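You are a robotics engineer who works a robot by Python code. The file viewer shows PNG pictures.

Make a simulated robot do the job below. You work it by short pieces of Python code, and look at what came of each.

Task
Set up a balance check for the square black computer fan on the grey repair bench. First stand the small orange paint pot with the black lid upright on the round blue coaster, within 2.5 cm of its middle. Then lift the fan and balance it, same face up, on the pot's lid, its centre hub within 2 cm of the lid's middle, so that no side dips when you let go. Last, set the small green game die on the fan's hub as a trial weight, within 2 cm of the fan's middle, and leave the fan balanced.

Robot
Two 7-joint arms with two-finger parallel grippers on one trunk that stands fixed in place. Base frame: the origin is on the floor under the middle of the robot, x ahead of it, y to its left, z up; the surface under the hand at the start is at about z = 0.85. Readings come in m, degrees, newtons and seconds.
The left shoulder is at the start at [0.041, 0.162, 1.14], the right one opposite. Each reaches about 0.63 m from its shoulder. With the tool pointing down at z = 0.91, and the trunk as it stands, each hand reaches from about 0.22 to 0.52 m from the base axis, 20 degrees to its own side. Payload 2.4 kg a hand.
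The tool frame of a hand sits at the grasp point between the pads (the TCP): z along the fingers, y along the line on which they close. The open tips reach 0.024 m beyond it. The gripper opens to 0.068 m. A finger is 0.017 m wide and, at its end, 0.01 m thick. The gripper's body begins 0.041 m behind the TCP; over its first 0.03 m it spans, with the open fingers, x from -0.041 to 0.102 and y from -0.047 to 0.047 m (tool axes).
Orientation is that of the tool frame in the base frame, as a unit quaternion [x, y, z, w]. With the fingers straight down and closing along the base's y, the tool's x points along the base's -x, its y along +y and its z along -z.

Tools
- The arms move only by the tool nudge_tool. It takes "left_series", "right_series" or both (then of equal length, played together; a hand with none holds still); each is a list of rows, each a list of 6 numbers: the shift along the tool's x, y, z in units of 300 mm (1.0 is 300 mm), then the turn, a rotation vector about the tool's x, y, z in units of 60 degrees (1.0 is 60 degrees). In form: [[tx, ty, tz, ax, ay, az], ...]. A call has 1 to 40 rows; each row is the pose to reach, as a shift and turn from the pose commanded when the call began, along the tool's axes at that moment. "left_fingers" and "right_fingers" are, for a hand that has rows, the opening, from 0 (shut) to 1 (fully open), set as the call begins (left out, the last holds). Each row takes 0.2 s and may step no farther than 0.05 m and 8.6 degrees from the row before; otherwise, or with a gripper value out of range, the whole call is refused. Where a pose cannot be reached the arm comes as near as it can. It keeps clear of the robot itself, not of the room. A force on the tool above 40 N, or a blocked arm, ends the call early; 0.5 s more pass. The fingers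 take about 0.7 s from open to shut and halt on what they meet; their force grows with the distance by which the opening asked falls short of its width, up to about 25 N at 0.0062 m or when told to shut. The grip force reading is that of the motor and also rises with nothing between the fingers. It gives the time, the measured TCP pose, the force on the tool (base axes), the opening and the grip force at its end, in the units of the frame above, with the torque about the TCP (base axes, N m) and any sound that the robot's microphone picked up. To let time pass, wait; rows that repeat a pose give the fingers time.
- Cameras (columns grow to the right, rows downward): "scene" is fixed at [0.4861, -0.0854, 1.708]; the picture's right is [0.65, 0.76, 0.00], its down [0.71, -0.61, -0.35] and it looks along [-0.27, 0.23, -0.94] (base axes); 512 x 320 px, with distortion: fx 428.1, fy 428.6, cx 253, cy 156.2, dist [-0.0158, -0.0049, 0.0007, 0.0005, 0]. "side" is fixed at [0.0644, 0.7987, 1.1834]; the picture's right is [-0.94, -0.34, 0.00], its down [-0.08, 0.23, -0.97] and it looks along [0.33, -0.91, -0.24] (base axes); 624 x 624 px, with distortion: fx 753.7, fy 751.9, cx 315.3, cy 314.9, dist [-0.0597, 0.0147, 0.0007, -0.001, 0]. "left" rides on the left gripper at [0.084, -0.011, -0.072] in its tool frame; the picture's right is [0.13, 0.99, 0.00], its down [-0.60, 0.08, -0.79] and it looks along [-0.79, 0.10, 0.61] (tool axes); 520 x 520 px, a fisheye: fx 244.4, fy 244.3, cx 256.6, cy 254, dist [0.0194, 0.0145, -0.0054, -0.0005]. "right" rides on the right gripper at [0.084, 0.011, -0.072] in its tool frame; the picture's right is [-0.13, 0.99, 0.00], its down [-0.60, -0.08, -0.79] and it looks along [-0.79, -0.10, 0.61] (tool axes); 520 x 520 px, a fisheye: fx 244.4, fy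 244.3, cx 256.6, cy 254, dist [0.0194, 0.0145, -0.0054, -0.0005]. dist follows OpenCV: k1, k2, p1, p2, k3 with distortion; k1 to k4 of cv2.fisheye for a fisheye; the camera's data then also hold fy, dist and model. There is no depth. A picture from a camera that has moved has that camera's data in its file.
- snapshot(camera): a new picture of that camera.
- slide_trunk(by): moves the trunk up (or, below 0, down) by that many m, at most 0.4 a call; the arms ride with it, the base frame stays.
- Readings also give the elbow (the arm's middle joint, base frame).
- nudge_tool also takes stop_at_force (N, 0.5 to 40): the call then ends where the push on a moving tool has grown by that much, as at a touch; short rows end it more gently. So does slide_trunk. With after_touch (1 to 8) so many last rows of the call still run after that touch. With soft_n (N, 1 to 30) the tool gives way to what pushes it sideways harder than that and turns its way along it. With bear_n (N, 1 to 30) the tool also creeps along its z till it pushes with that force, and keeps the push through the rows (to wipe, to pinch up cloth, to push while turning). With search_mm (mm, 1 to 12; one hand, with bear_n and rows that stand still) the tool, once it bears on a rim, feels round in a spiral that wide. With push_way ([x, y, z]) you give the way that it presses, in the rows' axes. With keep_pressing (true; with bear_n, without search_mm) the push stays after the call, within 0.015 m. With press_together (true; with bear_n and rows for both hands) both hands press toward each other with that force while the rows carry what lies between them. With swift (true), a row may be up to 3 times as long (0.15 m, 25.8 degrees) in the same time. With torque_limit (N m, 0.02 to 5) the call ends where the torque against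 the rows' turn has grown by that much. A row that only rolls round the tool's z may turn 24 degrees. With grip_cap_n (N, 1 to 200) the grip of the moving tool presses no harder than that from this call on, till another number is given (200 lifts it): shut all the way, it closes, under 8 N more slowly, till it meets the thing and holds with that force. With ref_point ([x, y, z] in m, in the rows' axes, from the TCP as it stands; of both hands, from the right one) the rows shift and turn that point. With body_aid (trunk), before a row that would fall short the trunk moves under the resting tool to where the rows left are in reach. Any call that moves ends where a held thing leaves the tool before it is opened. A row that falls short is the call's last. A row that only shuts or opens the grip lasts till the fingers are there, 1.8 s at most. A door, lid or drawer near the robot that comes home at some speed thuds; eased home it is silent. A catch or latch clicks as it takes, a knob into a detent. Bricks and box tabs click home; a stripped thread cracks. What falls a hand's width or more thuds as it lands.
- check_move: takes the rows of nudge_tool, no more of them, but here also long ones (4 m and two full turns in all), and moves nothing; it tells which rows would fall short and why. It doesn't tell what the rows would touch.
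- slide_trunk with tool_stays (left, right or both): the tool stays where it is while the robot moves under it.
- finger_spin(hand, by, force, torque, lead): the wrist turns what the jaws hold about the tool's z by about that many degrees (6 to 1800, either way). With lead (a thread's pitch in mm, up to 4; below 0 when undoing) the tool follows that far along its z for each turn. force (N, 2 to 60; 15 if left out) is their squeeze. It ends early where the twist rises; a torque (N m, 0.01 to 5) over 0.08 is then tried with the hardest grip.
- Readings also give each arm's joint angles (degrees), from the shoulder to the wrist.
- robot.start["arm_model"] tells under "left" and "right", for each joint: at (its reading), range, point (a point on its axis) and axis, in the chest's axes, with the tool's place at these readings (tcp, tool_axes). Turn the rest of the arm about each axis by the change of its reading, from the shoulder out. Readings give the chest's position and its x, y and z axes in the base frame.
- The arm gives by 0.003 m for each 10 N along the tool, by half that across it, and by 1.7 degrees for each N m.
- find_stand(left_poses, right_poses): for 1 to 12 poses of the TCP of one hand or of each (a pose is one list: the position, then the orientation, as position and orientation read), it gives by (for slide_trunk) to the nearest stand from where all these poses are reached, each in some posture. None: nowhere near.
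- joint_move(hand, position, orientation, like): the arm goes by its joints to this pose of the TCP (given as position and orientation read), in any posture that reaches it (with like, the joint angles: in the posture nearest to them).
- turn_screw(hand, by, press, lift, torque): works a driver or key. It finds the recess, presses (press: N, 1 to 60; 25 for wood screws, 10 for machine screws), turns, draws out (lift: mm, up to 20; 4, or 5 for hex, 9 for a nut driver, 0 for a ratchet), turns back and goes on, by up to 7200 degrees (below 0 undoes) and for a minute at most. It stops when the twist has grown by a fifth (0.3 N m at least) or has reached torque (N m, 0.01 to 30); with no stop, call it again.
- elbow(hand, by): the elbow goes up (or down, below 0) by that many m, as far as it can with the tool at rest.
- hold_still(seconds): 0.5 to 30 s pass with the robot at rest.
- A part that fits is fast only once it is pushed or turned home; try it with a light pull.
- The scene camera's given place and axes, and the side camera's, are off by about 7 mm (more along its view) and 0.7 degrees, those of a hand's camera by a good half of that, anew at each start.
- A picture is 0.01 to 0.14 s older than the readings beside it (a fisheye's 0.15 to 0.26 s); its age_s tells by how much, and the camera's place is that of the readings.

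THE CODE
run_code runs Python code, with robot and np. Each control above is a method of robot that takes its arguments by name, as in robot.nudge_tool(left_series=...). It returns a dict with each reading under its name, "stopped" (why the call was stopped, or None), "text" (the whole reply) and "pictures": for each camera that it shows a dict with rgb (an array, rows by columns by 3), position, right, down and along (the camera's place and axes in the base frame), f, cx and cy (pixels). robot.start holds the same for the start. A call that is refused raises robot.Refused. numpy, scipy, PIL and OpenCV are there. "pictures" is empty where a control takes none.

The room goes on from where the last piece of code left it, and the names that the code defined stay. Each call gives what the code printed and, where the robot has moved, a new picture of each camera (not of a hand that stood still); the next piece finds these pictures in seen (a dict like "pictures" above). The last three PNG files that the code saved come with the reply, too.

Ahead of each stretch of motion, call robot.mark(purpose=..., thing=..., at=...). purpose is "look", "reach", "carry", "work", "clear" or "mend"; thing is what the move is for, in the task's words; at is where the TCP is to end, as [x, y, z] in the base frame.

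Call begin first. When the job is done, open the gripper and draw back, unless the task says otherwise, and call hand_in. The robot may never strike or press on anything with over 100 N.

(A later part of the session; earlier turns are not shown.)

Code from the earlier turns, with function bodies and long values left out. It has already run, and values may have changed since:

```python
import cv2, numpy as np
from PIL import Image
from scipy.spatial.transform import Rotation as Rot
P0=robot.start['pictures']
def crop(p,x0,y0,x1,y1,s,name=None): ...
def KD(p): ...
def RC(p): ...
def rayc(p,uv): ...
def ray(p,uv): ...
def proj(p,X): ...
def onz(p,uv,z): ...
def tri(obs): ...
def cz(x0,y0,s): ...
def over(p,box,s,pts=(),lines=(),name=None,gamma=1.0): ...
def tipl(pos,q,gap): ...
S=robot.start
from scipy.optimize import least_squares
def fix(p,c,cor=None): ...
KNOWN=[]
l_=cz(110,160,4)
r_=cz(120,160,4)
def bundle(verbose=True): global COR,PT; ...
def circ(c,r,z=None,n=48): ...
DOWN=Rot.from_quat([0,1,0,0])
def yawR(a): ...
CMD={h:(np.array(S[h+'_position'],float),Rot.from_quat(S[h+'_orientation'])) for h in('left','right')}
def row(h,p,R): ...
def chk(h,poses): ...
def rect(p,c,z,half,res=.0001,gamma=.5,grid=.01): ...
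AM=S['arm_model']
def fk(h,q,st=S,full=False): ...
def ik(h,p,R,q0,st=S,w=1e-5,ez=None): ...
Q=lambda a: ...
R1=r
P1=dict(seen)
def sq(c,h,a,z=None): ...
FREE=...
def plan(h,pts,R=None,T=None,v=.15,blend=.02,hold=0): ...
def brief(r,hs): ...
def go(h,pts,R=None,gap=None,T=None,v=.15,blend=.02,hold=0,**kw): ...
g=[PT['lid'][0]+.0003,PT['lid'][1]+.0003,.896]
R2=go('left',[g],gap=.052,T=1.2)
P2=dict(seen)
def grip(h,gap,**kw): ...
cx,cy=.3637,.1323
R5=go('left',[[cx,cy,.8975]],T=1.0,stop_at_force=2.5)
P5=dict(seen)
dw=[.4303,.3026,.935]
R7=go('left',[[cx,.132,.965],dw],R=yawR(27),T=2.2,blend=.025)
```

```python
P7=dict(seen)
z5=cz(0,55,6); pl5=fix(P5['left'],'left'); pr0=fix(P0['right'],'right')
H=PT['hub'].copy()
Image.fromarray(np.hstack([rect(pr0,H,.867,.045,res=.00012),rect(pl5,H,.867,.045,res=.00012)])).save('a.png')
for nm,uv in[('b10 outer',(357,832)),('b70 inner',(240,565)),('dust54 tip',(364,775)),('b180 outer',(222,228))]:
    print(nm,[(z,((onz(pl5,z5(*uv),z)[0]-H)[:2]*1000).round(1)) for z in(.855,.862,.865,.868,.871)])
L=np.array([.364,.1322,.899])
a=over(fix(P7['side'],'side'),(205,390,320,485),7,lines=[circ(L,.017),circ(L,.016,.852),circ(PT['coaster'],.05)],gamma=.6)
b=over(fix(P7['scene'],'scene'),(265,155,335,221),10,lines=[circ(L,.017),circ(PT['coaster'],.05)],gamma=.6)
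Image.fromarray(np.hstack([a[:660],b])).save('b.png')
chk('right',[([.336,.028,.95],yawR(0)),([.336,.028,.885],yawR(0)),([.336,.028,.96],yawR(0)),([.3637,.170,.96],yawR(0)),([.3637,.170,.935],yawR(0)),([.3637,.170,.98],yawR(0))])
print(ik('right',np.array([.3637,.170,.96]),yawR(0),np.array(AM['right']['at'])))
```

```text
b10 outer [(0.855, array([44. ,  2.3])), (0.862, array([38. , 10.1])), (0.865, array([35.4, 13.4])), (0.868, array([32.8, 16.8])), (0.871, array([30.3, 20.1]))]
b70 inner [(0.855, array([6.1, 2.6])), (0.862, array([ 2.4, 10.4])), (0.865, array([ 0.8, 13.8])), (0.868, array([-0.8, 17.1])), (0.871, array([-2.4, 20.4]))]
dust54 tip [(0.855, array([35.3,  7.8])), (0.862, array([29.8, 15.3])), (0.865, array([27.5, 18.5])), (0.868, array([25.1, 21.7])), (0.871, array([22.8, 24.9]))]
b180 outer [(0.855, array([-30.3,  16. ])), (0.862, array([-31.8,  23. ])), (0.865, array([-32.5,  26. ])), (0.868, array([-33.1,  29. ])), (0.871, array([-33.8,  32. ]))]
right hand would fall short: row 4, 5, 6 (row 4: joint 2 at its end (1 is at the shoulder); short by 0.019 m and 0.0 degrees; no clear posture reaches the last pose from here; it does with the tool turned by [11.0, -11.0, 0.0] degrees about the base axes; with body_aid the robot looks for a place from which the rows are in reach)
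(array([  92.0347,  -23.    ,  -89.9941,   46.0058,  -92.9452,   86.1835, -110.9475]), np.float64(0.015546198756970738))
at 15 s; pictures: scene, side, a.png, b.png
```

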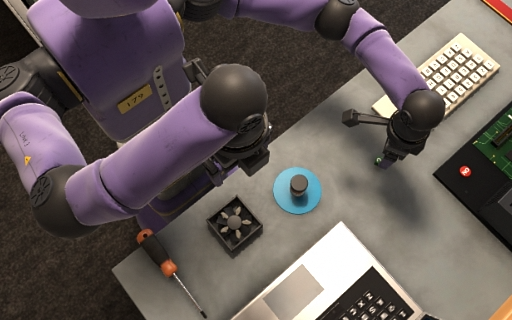

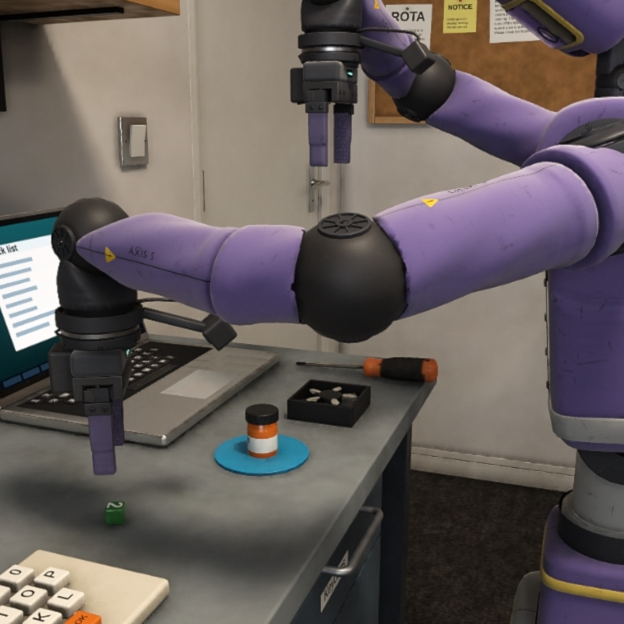

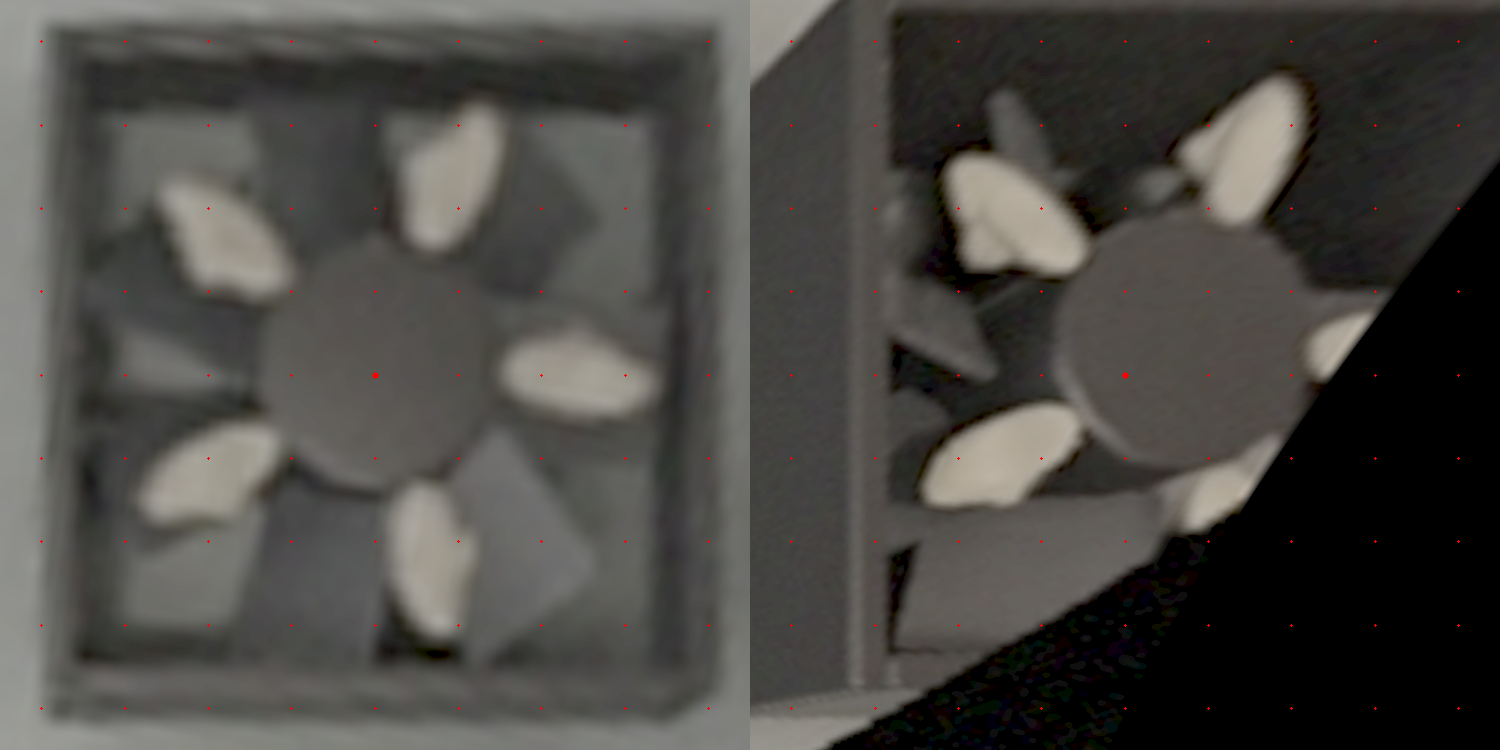

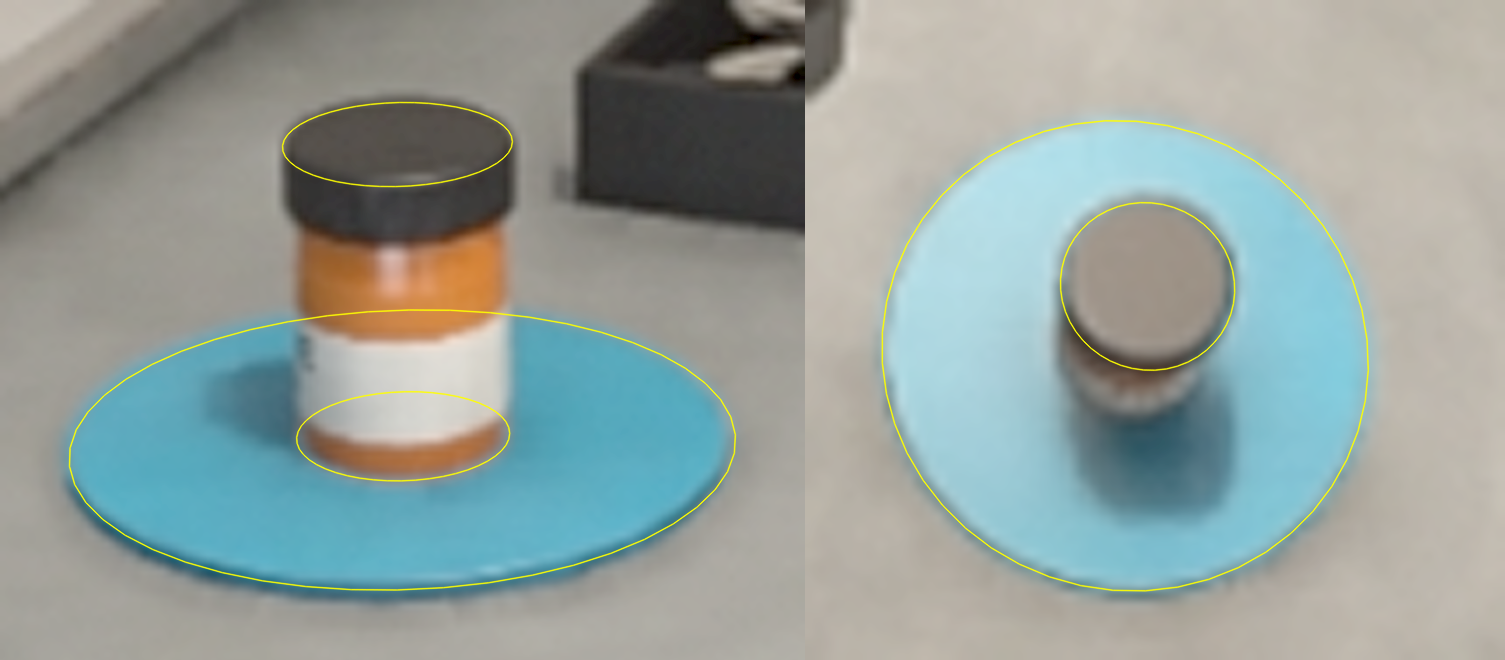

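```python
gx,gy=H[0]+.0205,H[1]-.038
chk('right',[([gx,gy,.92],yawR(.3)),([gx,gy,.885],yawR(.3)),([gx,gy,.96],yawR(.3)),([.384,.0945,.96],yawR(.3)),([.384,.0945,.935],yawR(.3)),([.384,.0945,.99],yawR(.3))])
robot.mark(purpose='reach',thing='square black computer fan',at=[float(gx),float(gy),.886])
R8=go('right',[[gx,gy,.92]],R=yawR(.3),gap=.012,T=2.2)
```

```text
every row is in reach
t 18.0 stopped None
right ('position', [0.3545, -0.0492, 0.9201]) ('orientation', [-0.004, 1.0, 0.0, 0.0]) ('wrist_force', [-1.3, -0.2, -0.4]) ('moment', [0.0, 0.01, -0.01]) ('finger_gap', 0.0116) ('grip_force', 0.2) ('joint angles', [93.2, 28.3, -99.7, 101.8, -93.8, 79.9, -106.5])
  > right joints allow a turn about the tool's z of: [280.0, -60.0]
at 18 s; pictures: scene, right, side
```

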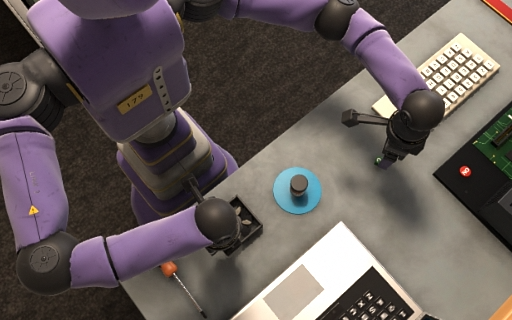

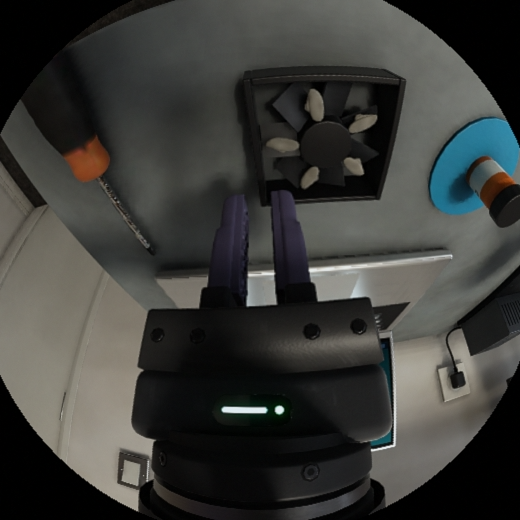

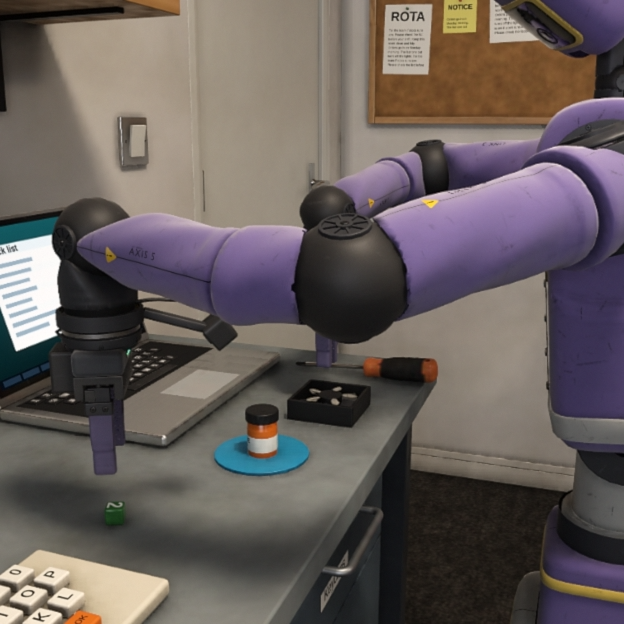

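```python
P8=dict(seen); pr=fix(P8['right'],'right'); print(P8['right']['position'],R8['pictures']['right']['position'] if 'right' in R8['pictures'] else None,CMD['right'][0])
Fc=np.mean([PT[k] for k in('f_nl','f_nr','f_fr','f_fl')],0)
over(pr,(215,55,420,225),6,lines=[sq(Fc,.04,.4),circ(H,.014)]+tipl(R8['right_position'],R8['right_orientation'],.013),name='a.png',gamma=.5)
over(pr,(215,55,420,225),6,name='b.png',gamma=.5)
a=over(fix(P8['side'],'side'),(280,335,380,435),8,lines=tipl(R8['right_position'],R8['right_orientation'],.013),gamma=.6)
L=np.array([.3635,.1325,.8995])
b=over(pr,(420,135,520,235),8,lines=[circ(L,.017),circ(PT['coaster'],.05)],gamma=.6)
Image.fromarray(np.hstack([a,b])).save('c.png')
```

```text
[ 0.2713 -0.0397  0.9929] None [ 0.3568 -0.0483  0.92  ]
at 18 s; pictures: a.png, b.png, c.png
```

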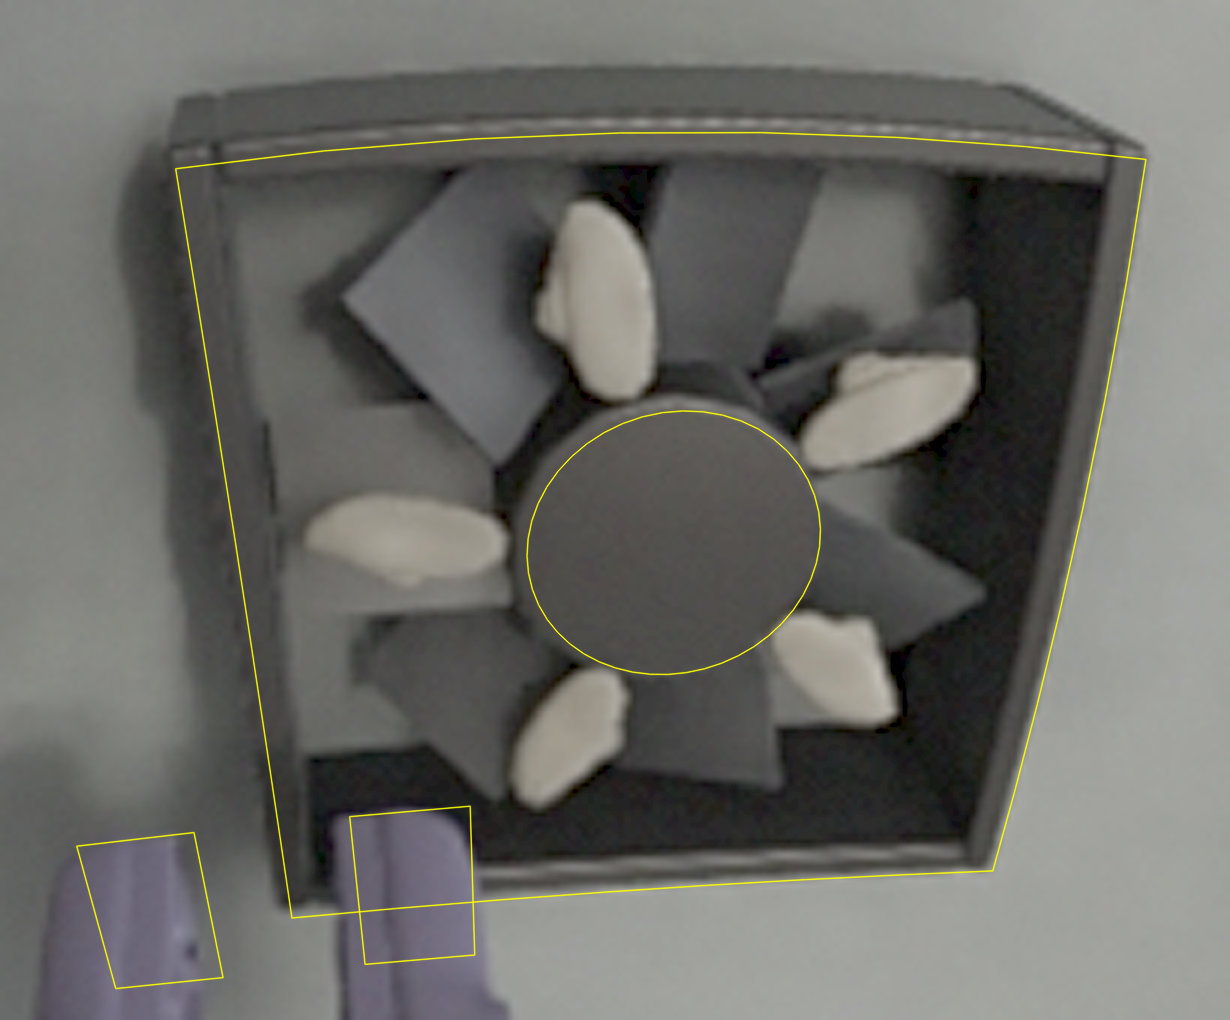

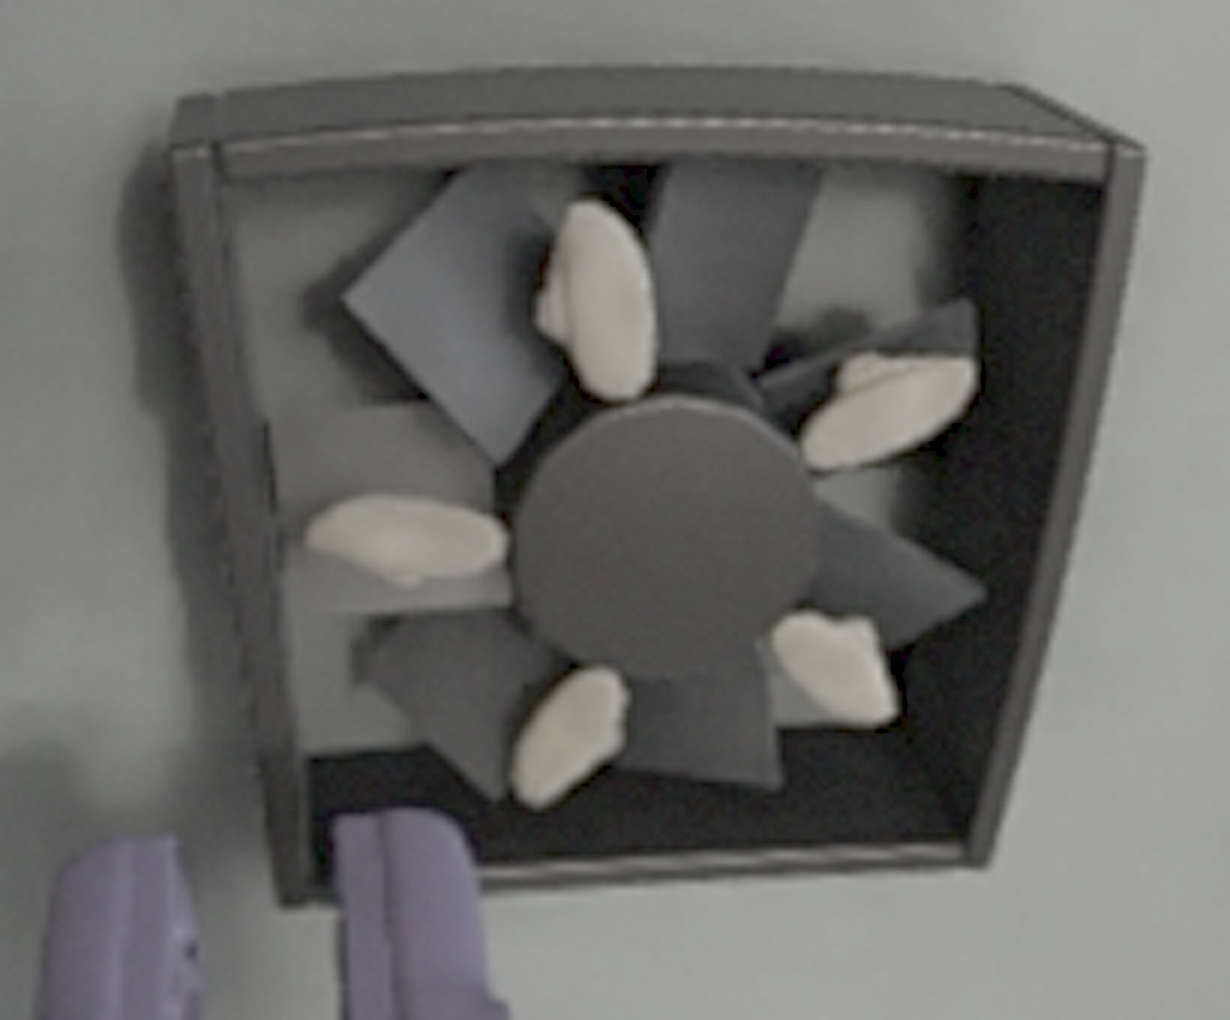

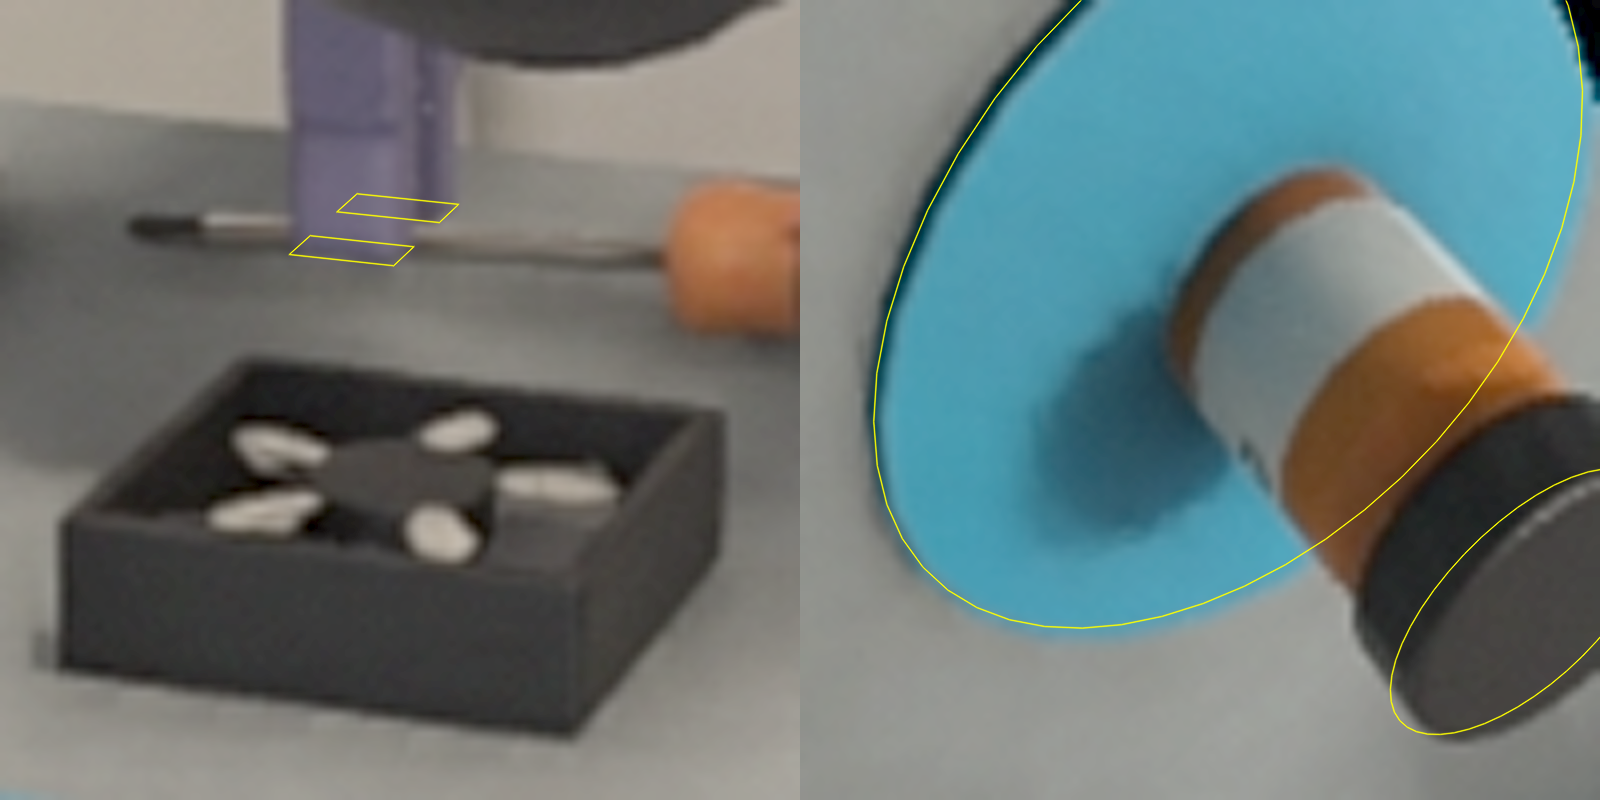

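```python
z8=cz(215,55,6)
def toolcam(h,pairs):
    Rs=[];ts=[]
    for p,r in pairs:
        Rt=Rot.from_quat(r[h+'_orientation']); Rs.append(Rt.inv()*Rot.from_matrix(RC(p))); ts.append(Rt.inv().apply(np.array(p['position'])-r[h+'_position']))
    print(np.array(ts)); return np.mean(ts,0),Rot.concatenate(Rs).mean().as_matrix()
tl,Rl=toolcam('left',[(P0['left'],S),(P1['left'],R1),(P2['left'],R2),(P5['left'],R5),(P7['left'],R7)])
tr,Rr=toolcam('right',[(P0['right'],S),(P8['right'],R8)]); print(tl,Rl.T,tr,Rr.T,sep='\n')
NOM={'left':(np.array([.084,-.011,-.072]),Rl),'right':(np.array([.084,.011,-.072]),Rr)}
def tc(p,h,pos=(0,0,0),q=(0,0,0,1)):
    o=dict(p); Rt=Rot.from_quat(q).as_matrix(); o['position']=np.array(pos)+Rt@NOM[h][0]; o['right'],o['down'],o['along']=(Rt@NOM[h][1]).T; return o
KNOWN=[k for k in KNOWN if k[0]=='side']
for h,y,uv in[('left',-.034,l_(312,106)),('left',.034,l_(860,164)),('right',-.034,r_(281,166)),('right',.034,r_(832,110)),('right',-.0058,z8(177,836)),('right',.0058,z8(333,818))]:
    KNOWN.append((h,tc(P0[h],h),[0,0,0],[0,0,0,1],[.0085,y,.024],uv,.8))
zs=cz(280,335,8)
KNOWN.append(('side',P8['side'],R8['right_position'],R8['right_orientation'],[0,.0108,.024],zs(352,251),.6))
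fc={'f_nr':z8(170,146),'f_nl':z8(1147,148),'f_fl':z8(991,866),'f_fr':z8(280,910),'hub':z8(668,542)}
for k,uv in fc.items(): FREE.append((k,'right',tc(P8['right'],'right',R8['right_position'],R8['right_orientation']),uv,1.))
o=bundle()
FM={'f_nr':[-.04,-.04,0],'f_nl':[-.04,.04,0],'f_fl':[.04,.04,0],'f_fr':[.04,-.04,0],'hub':[0,0,-.002]}
def fanpose(obs,x0,level=False):
    def f(x):
        R=Rot.from_rotvec(x[3:]); r=[proj(p,x[:3]+R.apply(FM[k]))[0]-uv for p,d in obs for k,uv in d.items()]
        if level: r.append(x[3:5]*500)
        return np.concatenate(r)
    o=least_squares(f,np.r_[x0,0,0,0],x_scale=.001); print('fan',o.x[:3],np.degrees(o.x[3:]),'res',np.abs(o.fun).max().round(2)); return o.x
pr=fix(tc(P8['right'],'right',R8['right_position'],R8['right_orientation']),'right')
x=fanpose([(pr,fc)],Fc); x=fanpose([(pr,fc)],Fc,True)
print('wall outer',onz(pr,[z8(222,500),z8(262,780)],x[2]),'inner',onz(pr,[z8(259,500),z8(293,780)],x[2]))
im=rect(pr,x[:3],.863,.05)
for sg in(1,-1):
    c=np.array([[.012,-.038+sg*.006],[.029,-.038+sg*.006],[.029,-.038+sg*.016],[.012,-.038+sg*.016]])
    cv2.polylines(im,[np.int32(np.c_[500-c[:,1]/.0001,500-c[:,0]/.0001])],True,(255,255,0),1)
Image.fromarray(im).save('a.png')
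```

```text
[[ 0.0845 -0.0115 -0.071 ]
 [ 0.0843 -0.012  -0.0706]
 [ 0.0846 -0.012  -0.0711]
 [ 0.0839 -0.0107 -0.0716]
 [ 0.0831 -0.0108 -0.0709]]
[[ 0.0832  0.0121 -0.0721]
 [ 0.0831  0.0102 -0.0728]]
[ 0.0841 -0.0114 -0.071 ]
[[ 0.1292  0.9916 -0.0012]
 [-0.6037  0.0778 -0.7934]
 [-0.7866  0.1032  0.6087]]
[ 0.0832  0.0111 -0.0725]
[[-0.1299  0.9915  0.0003]
 [-0.6053 -0.0791 -0.7921]
 [-0.7853 -0.1031  0.6104]]
cost 25.541412934352188 87 g 0.0007247974599848261 max 2.064890048818114
scene [0.2899 3.3618 6.3736] [-0.5185 -0.2414 -0.0006]
side [-2.5256 -2.2697 -5.4066] [-0.1542  0.0988 -0.0639]
left [0.5195 0.0433 0.8206] [-0.4177 -0.0462 -0.1501]
right [-1.3849  1.6513  1.7419] [0.4402 0.0313 0.1124]
coaster [0.3635 0.1323 0.8509] [0.7746 0.9011 0.99  ]
die [0.4302 0.3021 0.8632] [0.577  0.5306 0.6462]
f_fl [0.3756 0.0295 0.8729] [0.5182 0.5152 0.6207]
f_fr [ 0.376  -0.0499  0.8722] [0.5714 0.5268 0.7175]
f_nl [0.296  0.0298 0.8732] [0.4667 0.4949 0.6043]
f_nr [ 0.2965 -0.0496  0.8727] [0.4794 0.4591 0.7733]
hub [ 0.3357 -0.01    0.8709] [0.4943 0.4641 0.6663]
lap [0.4693 0.1524 0.8627] [0.6271 0.6189 0.701 ]
lid [0.4373 0.2593 0.8949] [0.5417 0.4672 0.6105]
fan [ 0.3361 -0.0098  0.872 ] [-0.1651  0.0478 -0.3203] res 0.34
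fan [ 0.3361 -0.0098  0.8719] [-0.0017  0.0003 -0.2929] res 0.31
wall outer [[ 0.3277 -0.0498  0.8719]
 [ 0.3586 -0.05    0.8719]] inner [[ 0.3281 -0.0466  0.8719]
 [ 0.359  -0.0469  0.8719]]
at 18 s; pictures: a.png
```

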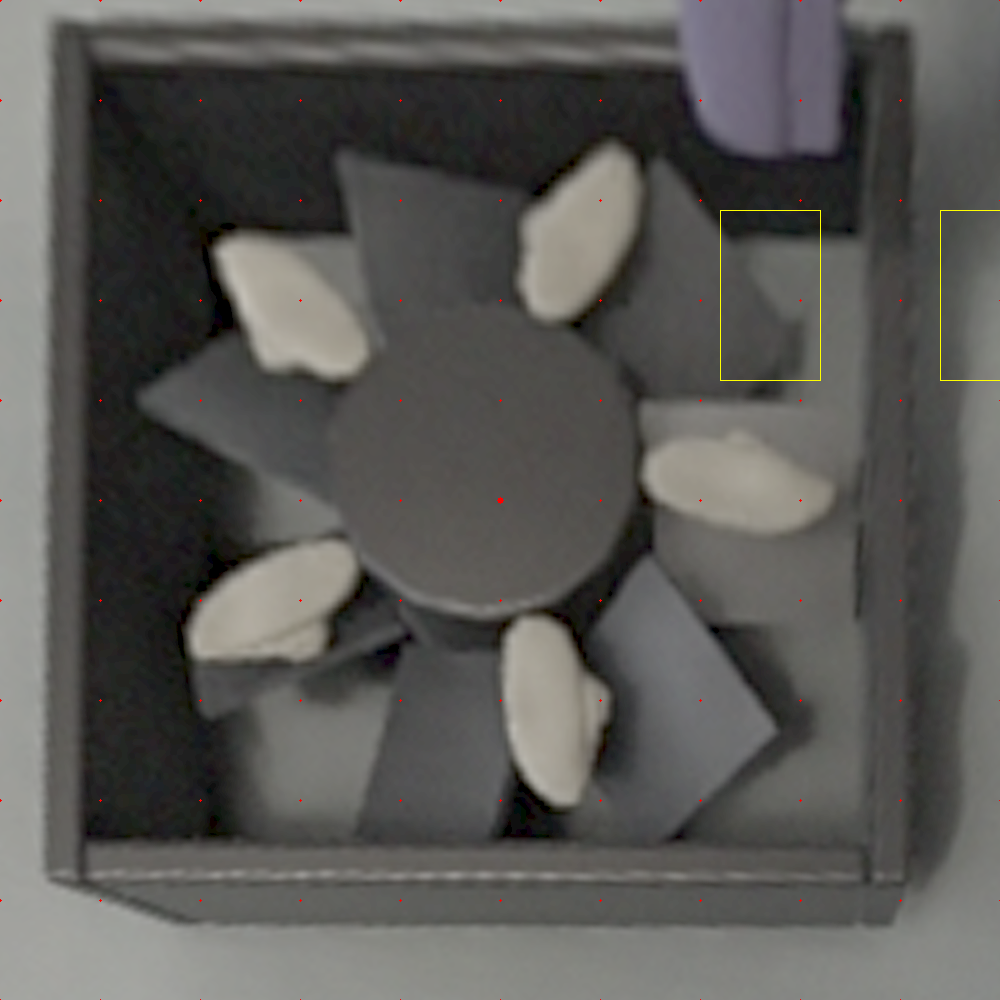

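```python
CMD['right']=((CMD['right'][0]+np.array(R8['right_position']))/2,CMD['right'][1])
FAN0=x.copy()
R9=go('right',[[.3576,-.0483,.903],[.3576,-.0483,.886]],R=yawR(-.3),T=1.6,stop_at_force=3)
```

```text
t 20.0 stopped stopped in row 7 (right hand): the force on the tool changed by as much as was asked; the commanded pose now lies on the row's line, as far along as the tool got
right ('position', [0.3559, -0.0487, 0.8987]) ('orientation', [0.001, 1.0, 0.001, 0.0]) ('wrist_force', [-0.6, 0.8, 1.8]) ('moment', [-0.01, -0.05, -0.01]) ('finger_gap', 0.0115) ('grip_force', 0.0) ('joint angles', [90.3, 26.9, -101.1, 99.0, -96.3, 77.6, -106.7])
  > right joints allow a turn about the tool's z of: [280.0, -60.0]
  > stopped in row 7 (right hand): the force on the tool changed by as much as was asked; the commanded pose now lies on the row's line, as far along as the tool got
at 20 s; pictures: scene, right, side
```

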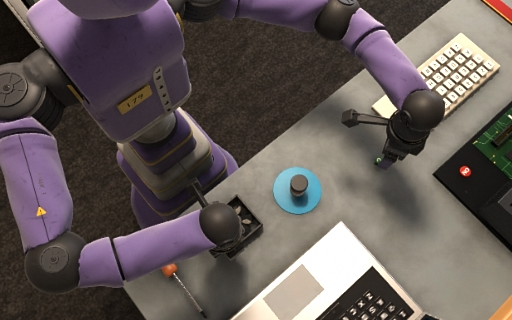

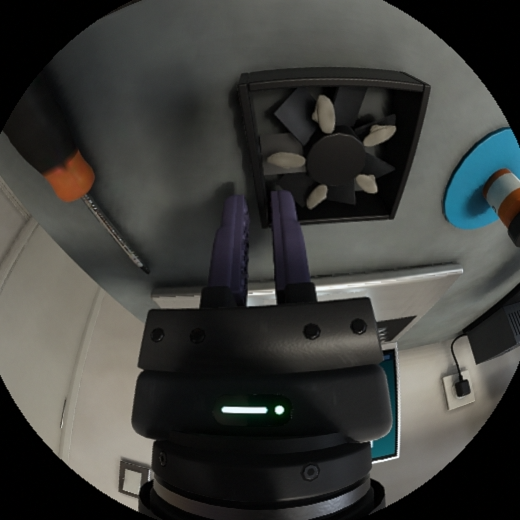

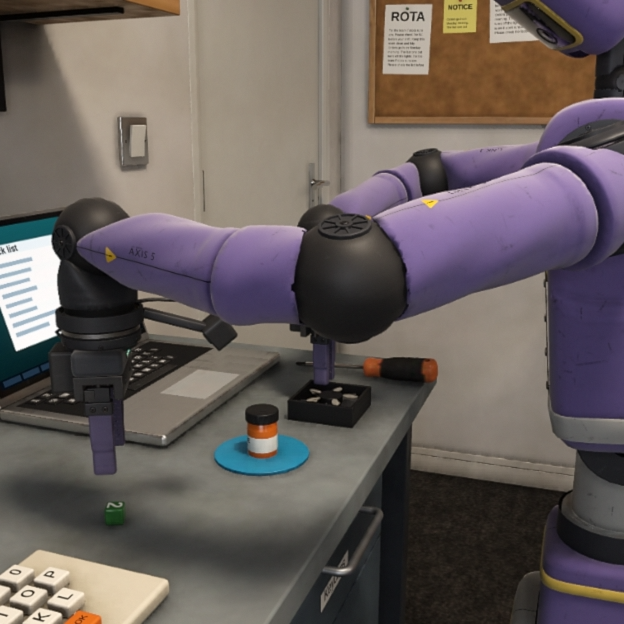

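```python
P9=dict(seen); pr=fix(tc(P9['right'],'right',R9['right_position'],R9['right_orientation']),'right')
over(pr,(205,55,445,255),5,lines=[sq(FAN0[:3],.04,-.3)]+tipl(R9['right_position'],R9['right_orientation'],.013),name='a.png',gamma=.5)
over(pr,(210,150,330,260),9,name='b.png',gamma=.45)
over(fix(P9['side'],'side'),(280,335,380,435),10,lines=tipl(R9['right_position'],R9['right_orientation'],.013)[:1],gamma=.5,name='c.png')
print(R9['text'])
```

```text
time: 20.0
left_position: [0.43, 0.3028, 0.9347]
left_orientation: [-0.232, 0.973, -0.001, 0.002]
left_wrist_force: [0.2, 0.1, 0.3]
left_moment: [-0.02, 0.0, -0.01]
left_finger_gap: 0.0476
left_grip_force: 0.0
left_joint angles: [73.3, 50.0, -61.3, 68.5, 72.8, -95.4, 41.0]
left_elbow: [0.206, 0.3288, 1.0886]
right_position: [0.3559, -0.0487, 0.8987]
right_orientation: [0.001, 1.0, 0.001, 0.0]
right_wrist_force: [-0.6, 0.8, 1.8]
right_moment: [-0.01, -0.05, -0.01]
right_finger_gap: 0.0115
right_grip_force: 0.0
right_joint angles: [90.3, 26.9, -101.1, 99.0, -96.3, 77.6, -106.7]
right_elbow: [0.2657, -0.2499, 1.1168]
right joints allow a turn about the tool's z of: [280.0, -60.0]
trunk travel left (down, up): [-0.354, 0.496]
chest position: [0.027, 0.0011, 1.1413]
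chest axes: [[0.996, -0.0001, -0.0897], [0.0, 1.0, -0.0013], [0.0897, 0.0013, 0.996]]
stopped in row 7 (right hand): the force on the tool changed by as much as was asked; the commanded pose now lies on the row's line, as far along as the tool got
at 20 s; pictures: a.png, b.png, c.png
```

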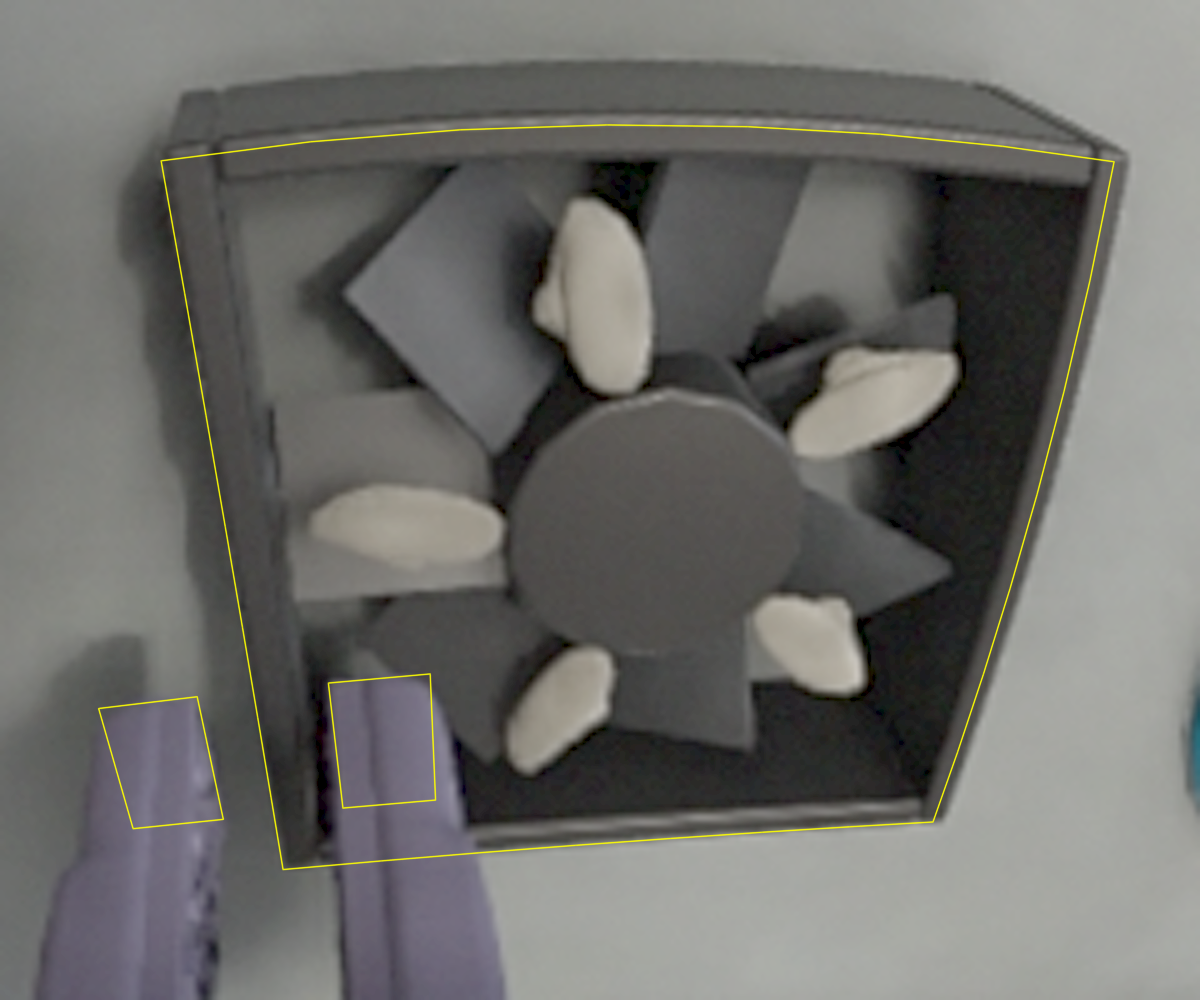

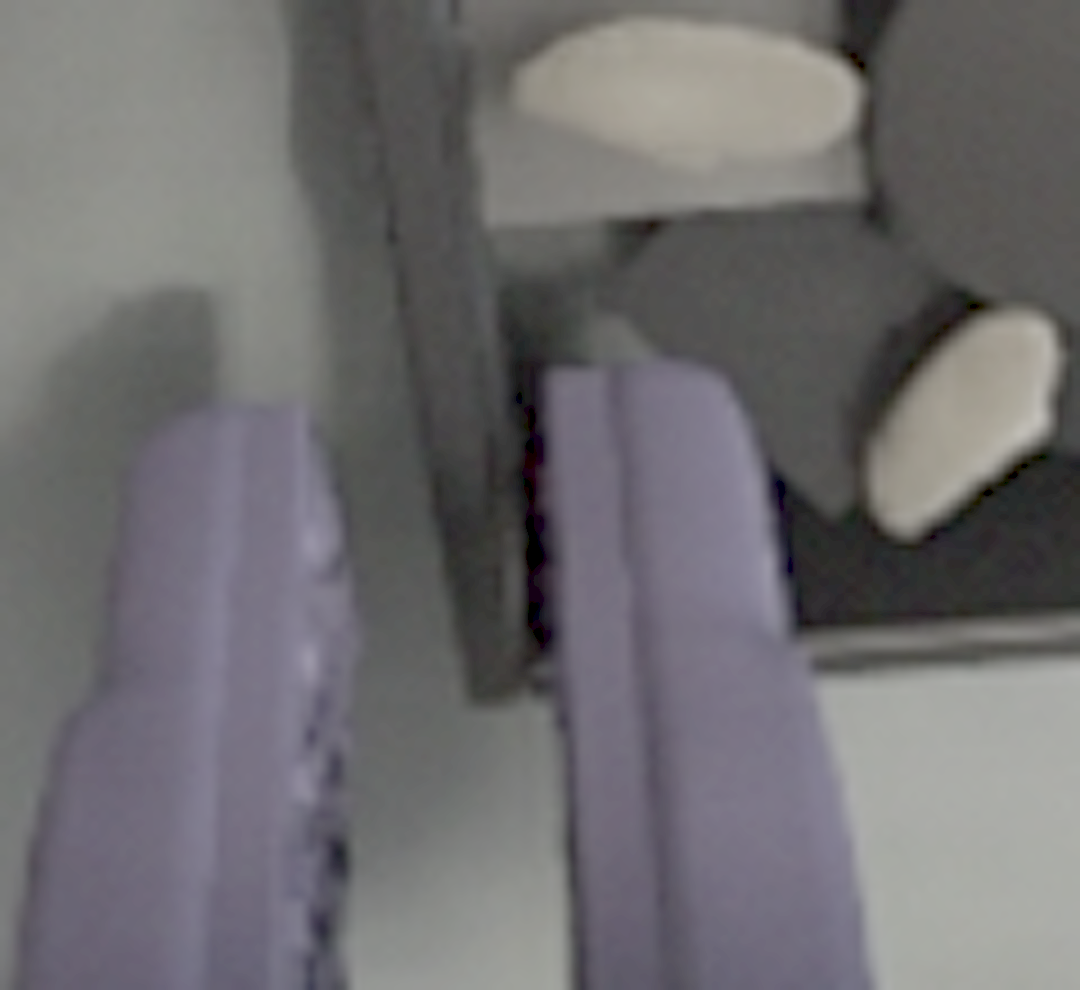

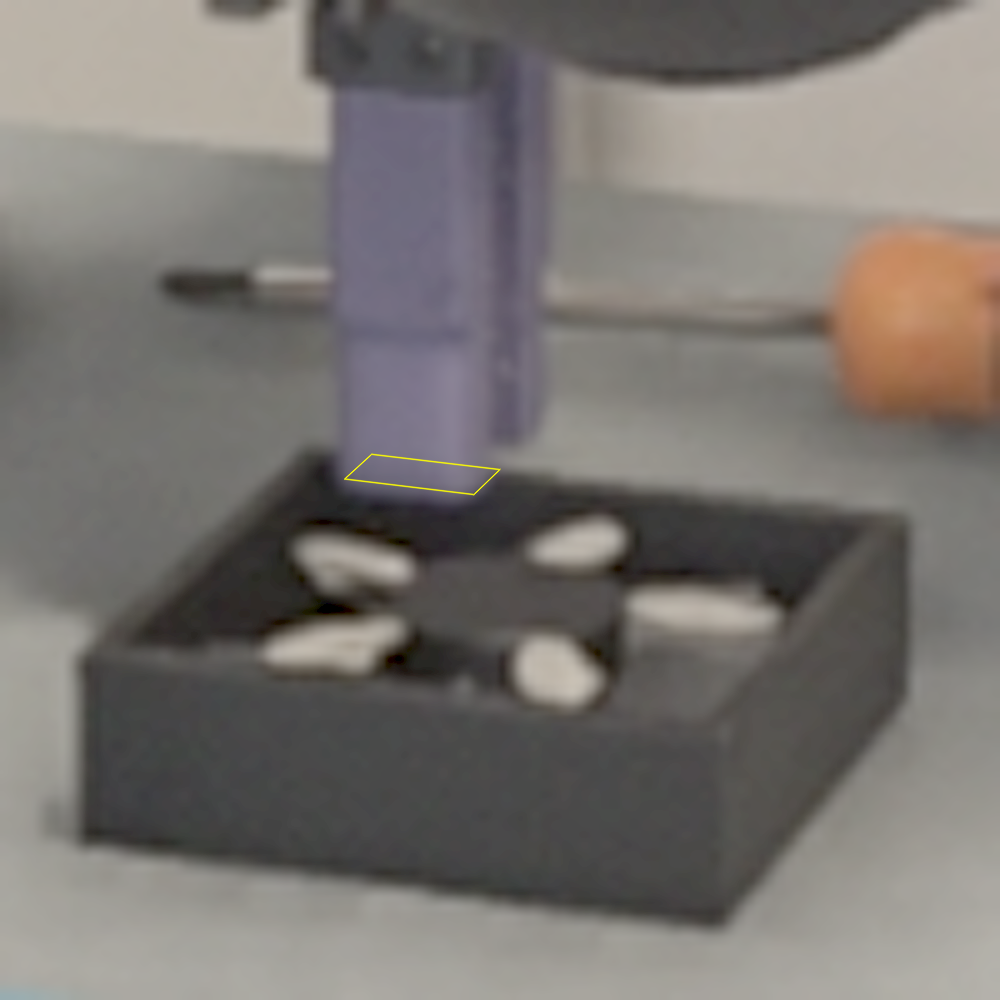

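```python
R10=robot.hold_still(seconds=1.0); brief(R10,['right','left'])
```

```text
t 21.0 stopped None
right ('position', [0.3558, -0.0487, 0.8987]) ('orientation', [0.001, 1.0, 0.001, -0.001]) ('wrist_force', [1.2, 0.0, 0.2]) ('moment', [0.01, -0.06, -0.01]) ('finger_gap', 0.0116) ('grip_force', 0.0) ('joint angles', [90.3, 27.0, -101.1, 99.1, -96.3, 77.6, -106.7])
left ('position', [0.4301, 0.3028, 0.9347]) ('orientation', [-0.232, 0.973, -0.001, 0.001]) ('wrist_force', [0.8, 0.1, 0.1]) ('moment', [0.0, 0.0, -0.01]) ('finger_gap', 0.0476) ('grip_force', 0.0) ('joint angles', [73.3, 50.0, -61.3, 68.5, 72.8, -95.4, 41.0])
at 21 s; pictures: scene, side
```

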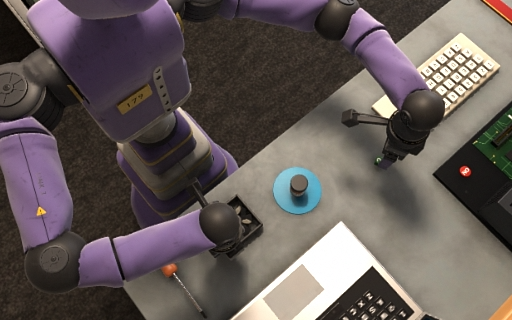

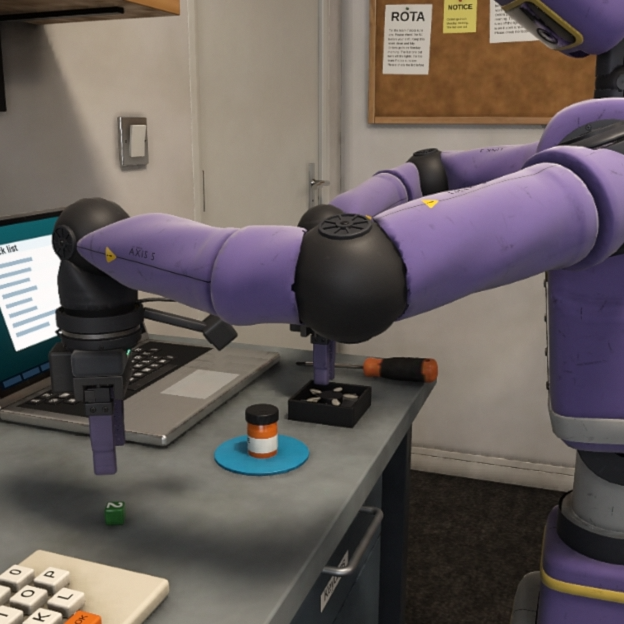

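```python
R11=go('right',[[.3565,-.048,.887]],T=1.8,stop_at_force=5)
```

```text
t 22.4 stopped stopped in row 4 (right hand): the force on the tool changed by as much as was asked; the commanded pose now lies on the row's line, as far along as the tool got
right ('position', [0.3558, -0.0492, 0.8989]) ('orientation', [0.001, 1.0, 0.0, -0.001]) ('wrist_force', [-0.4, -0.5, 0.5]) ('moment', [0.0, 0.0, 0.0]) ('finger_gap', 0.0116) ('grip_force', 0.0) ('joint angles', [90.3, 27.0, -101.1, 99.1, -96.3, 77.7, -106.8])
  > right joints allow a turn about the tool's z of: [280.0, -60.0]
  > stopped in row 4 (right hand): the force on the tool changed by as much as was asked; the commanded pose now lies on the row's line, as far along as the tool got
at 22 s; pictures: scene, side
```

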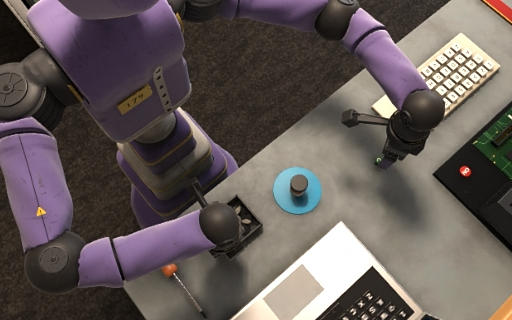

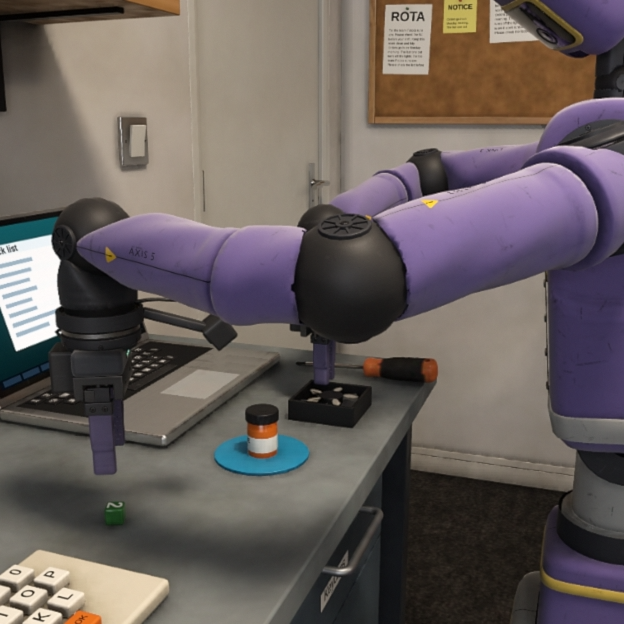

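```python
sn=robot.snapshot(camera='right'); P11=dict(seen); P11['right']=sn['pictures']['right']
pr=fix(tc(P11['right'],'right',R11['right_position'],R11['right_orientation']),'right')
over(pr,(205,55,445,255),5,name='a.png',gamma=.5)
TH=13
def hands(c,yaw,zt,off):
    Z=Rot.from_euler('z',yaw,degrees=True); out={}
    for h,s in(('left',1),('right',-1)):
        R=Z*Rot.from_euler('x',-s*TH,degrees=True)*DOWN
        tip=np.array([c[0],c[1],zt])+Z.apply([0,s*(.04+off),0])
        out[h]=(tip-R.apply([0,-s*.0105,.024]),R)
    return out
A=hands(FAN0,-.3,.8607,.004); print({h:(A[h][0],A[h][1].apply([0,0,1])) for h in A})
seq=[hands(FAN0,-.3,.94,.004),A,hands(FAN0,-.3,.8607,-.002),hands(FAN0,-.3,.935,-.002),hands(L,-.3,.935,-.002),hands(L,-.3,.91,-.002),hands(L,-.3,.91,.015)]
print(robot.check_move(**{h+'_series':[row(h,*s[h]) for s in seq] for h in A})['text'])
```

```text
{'left': (array([0.3364, 0.0498, 0.8817]), array([-0.0012, -0.2249, -0.9744])), 'right': (array([ 0.3358, -0.0694,  0.8817]), array([ 0.0012,  0.2249, -0.9744]))}
every row is in reach
at 22 s; pictures: scene, side, a.png
```

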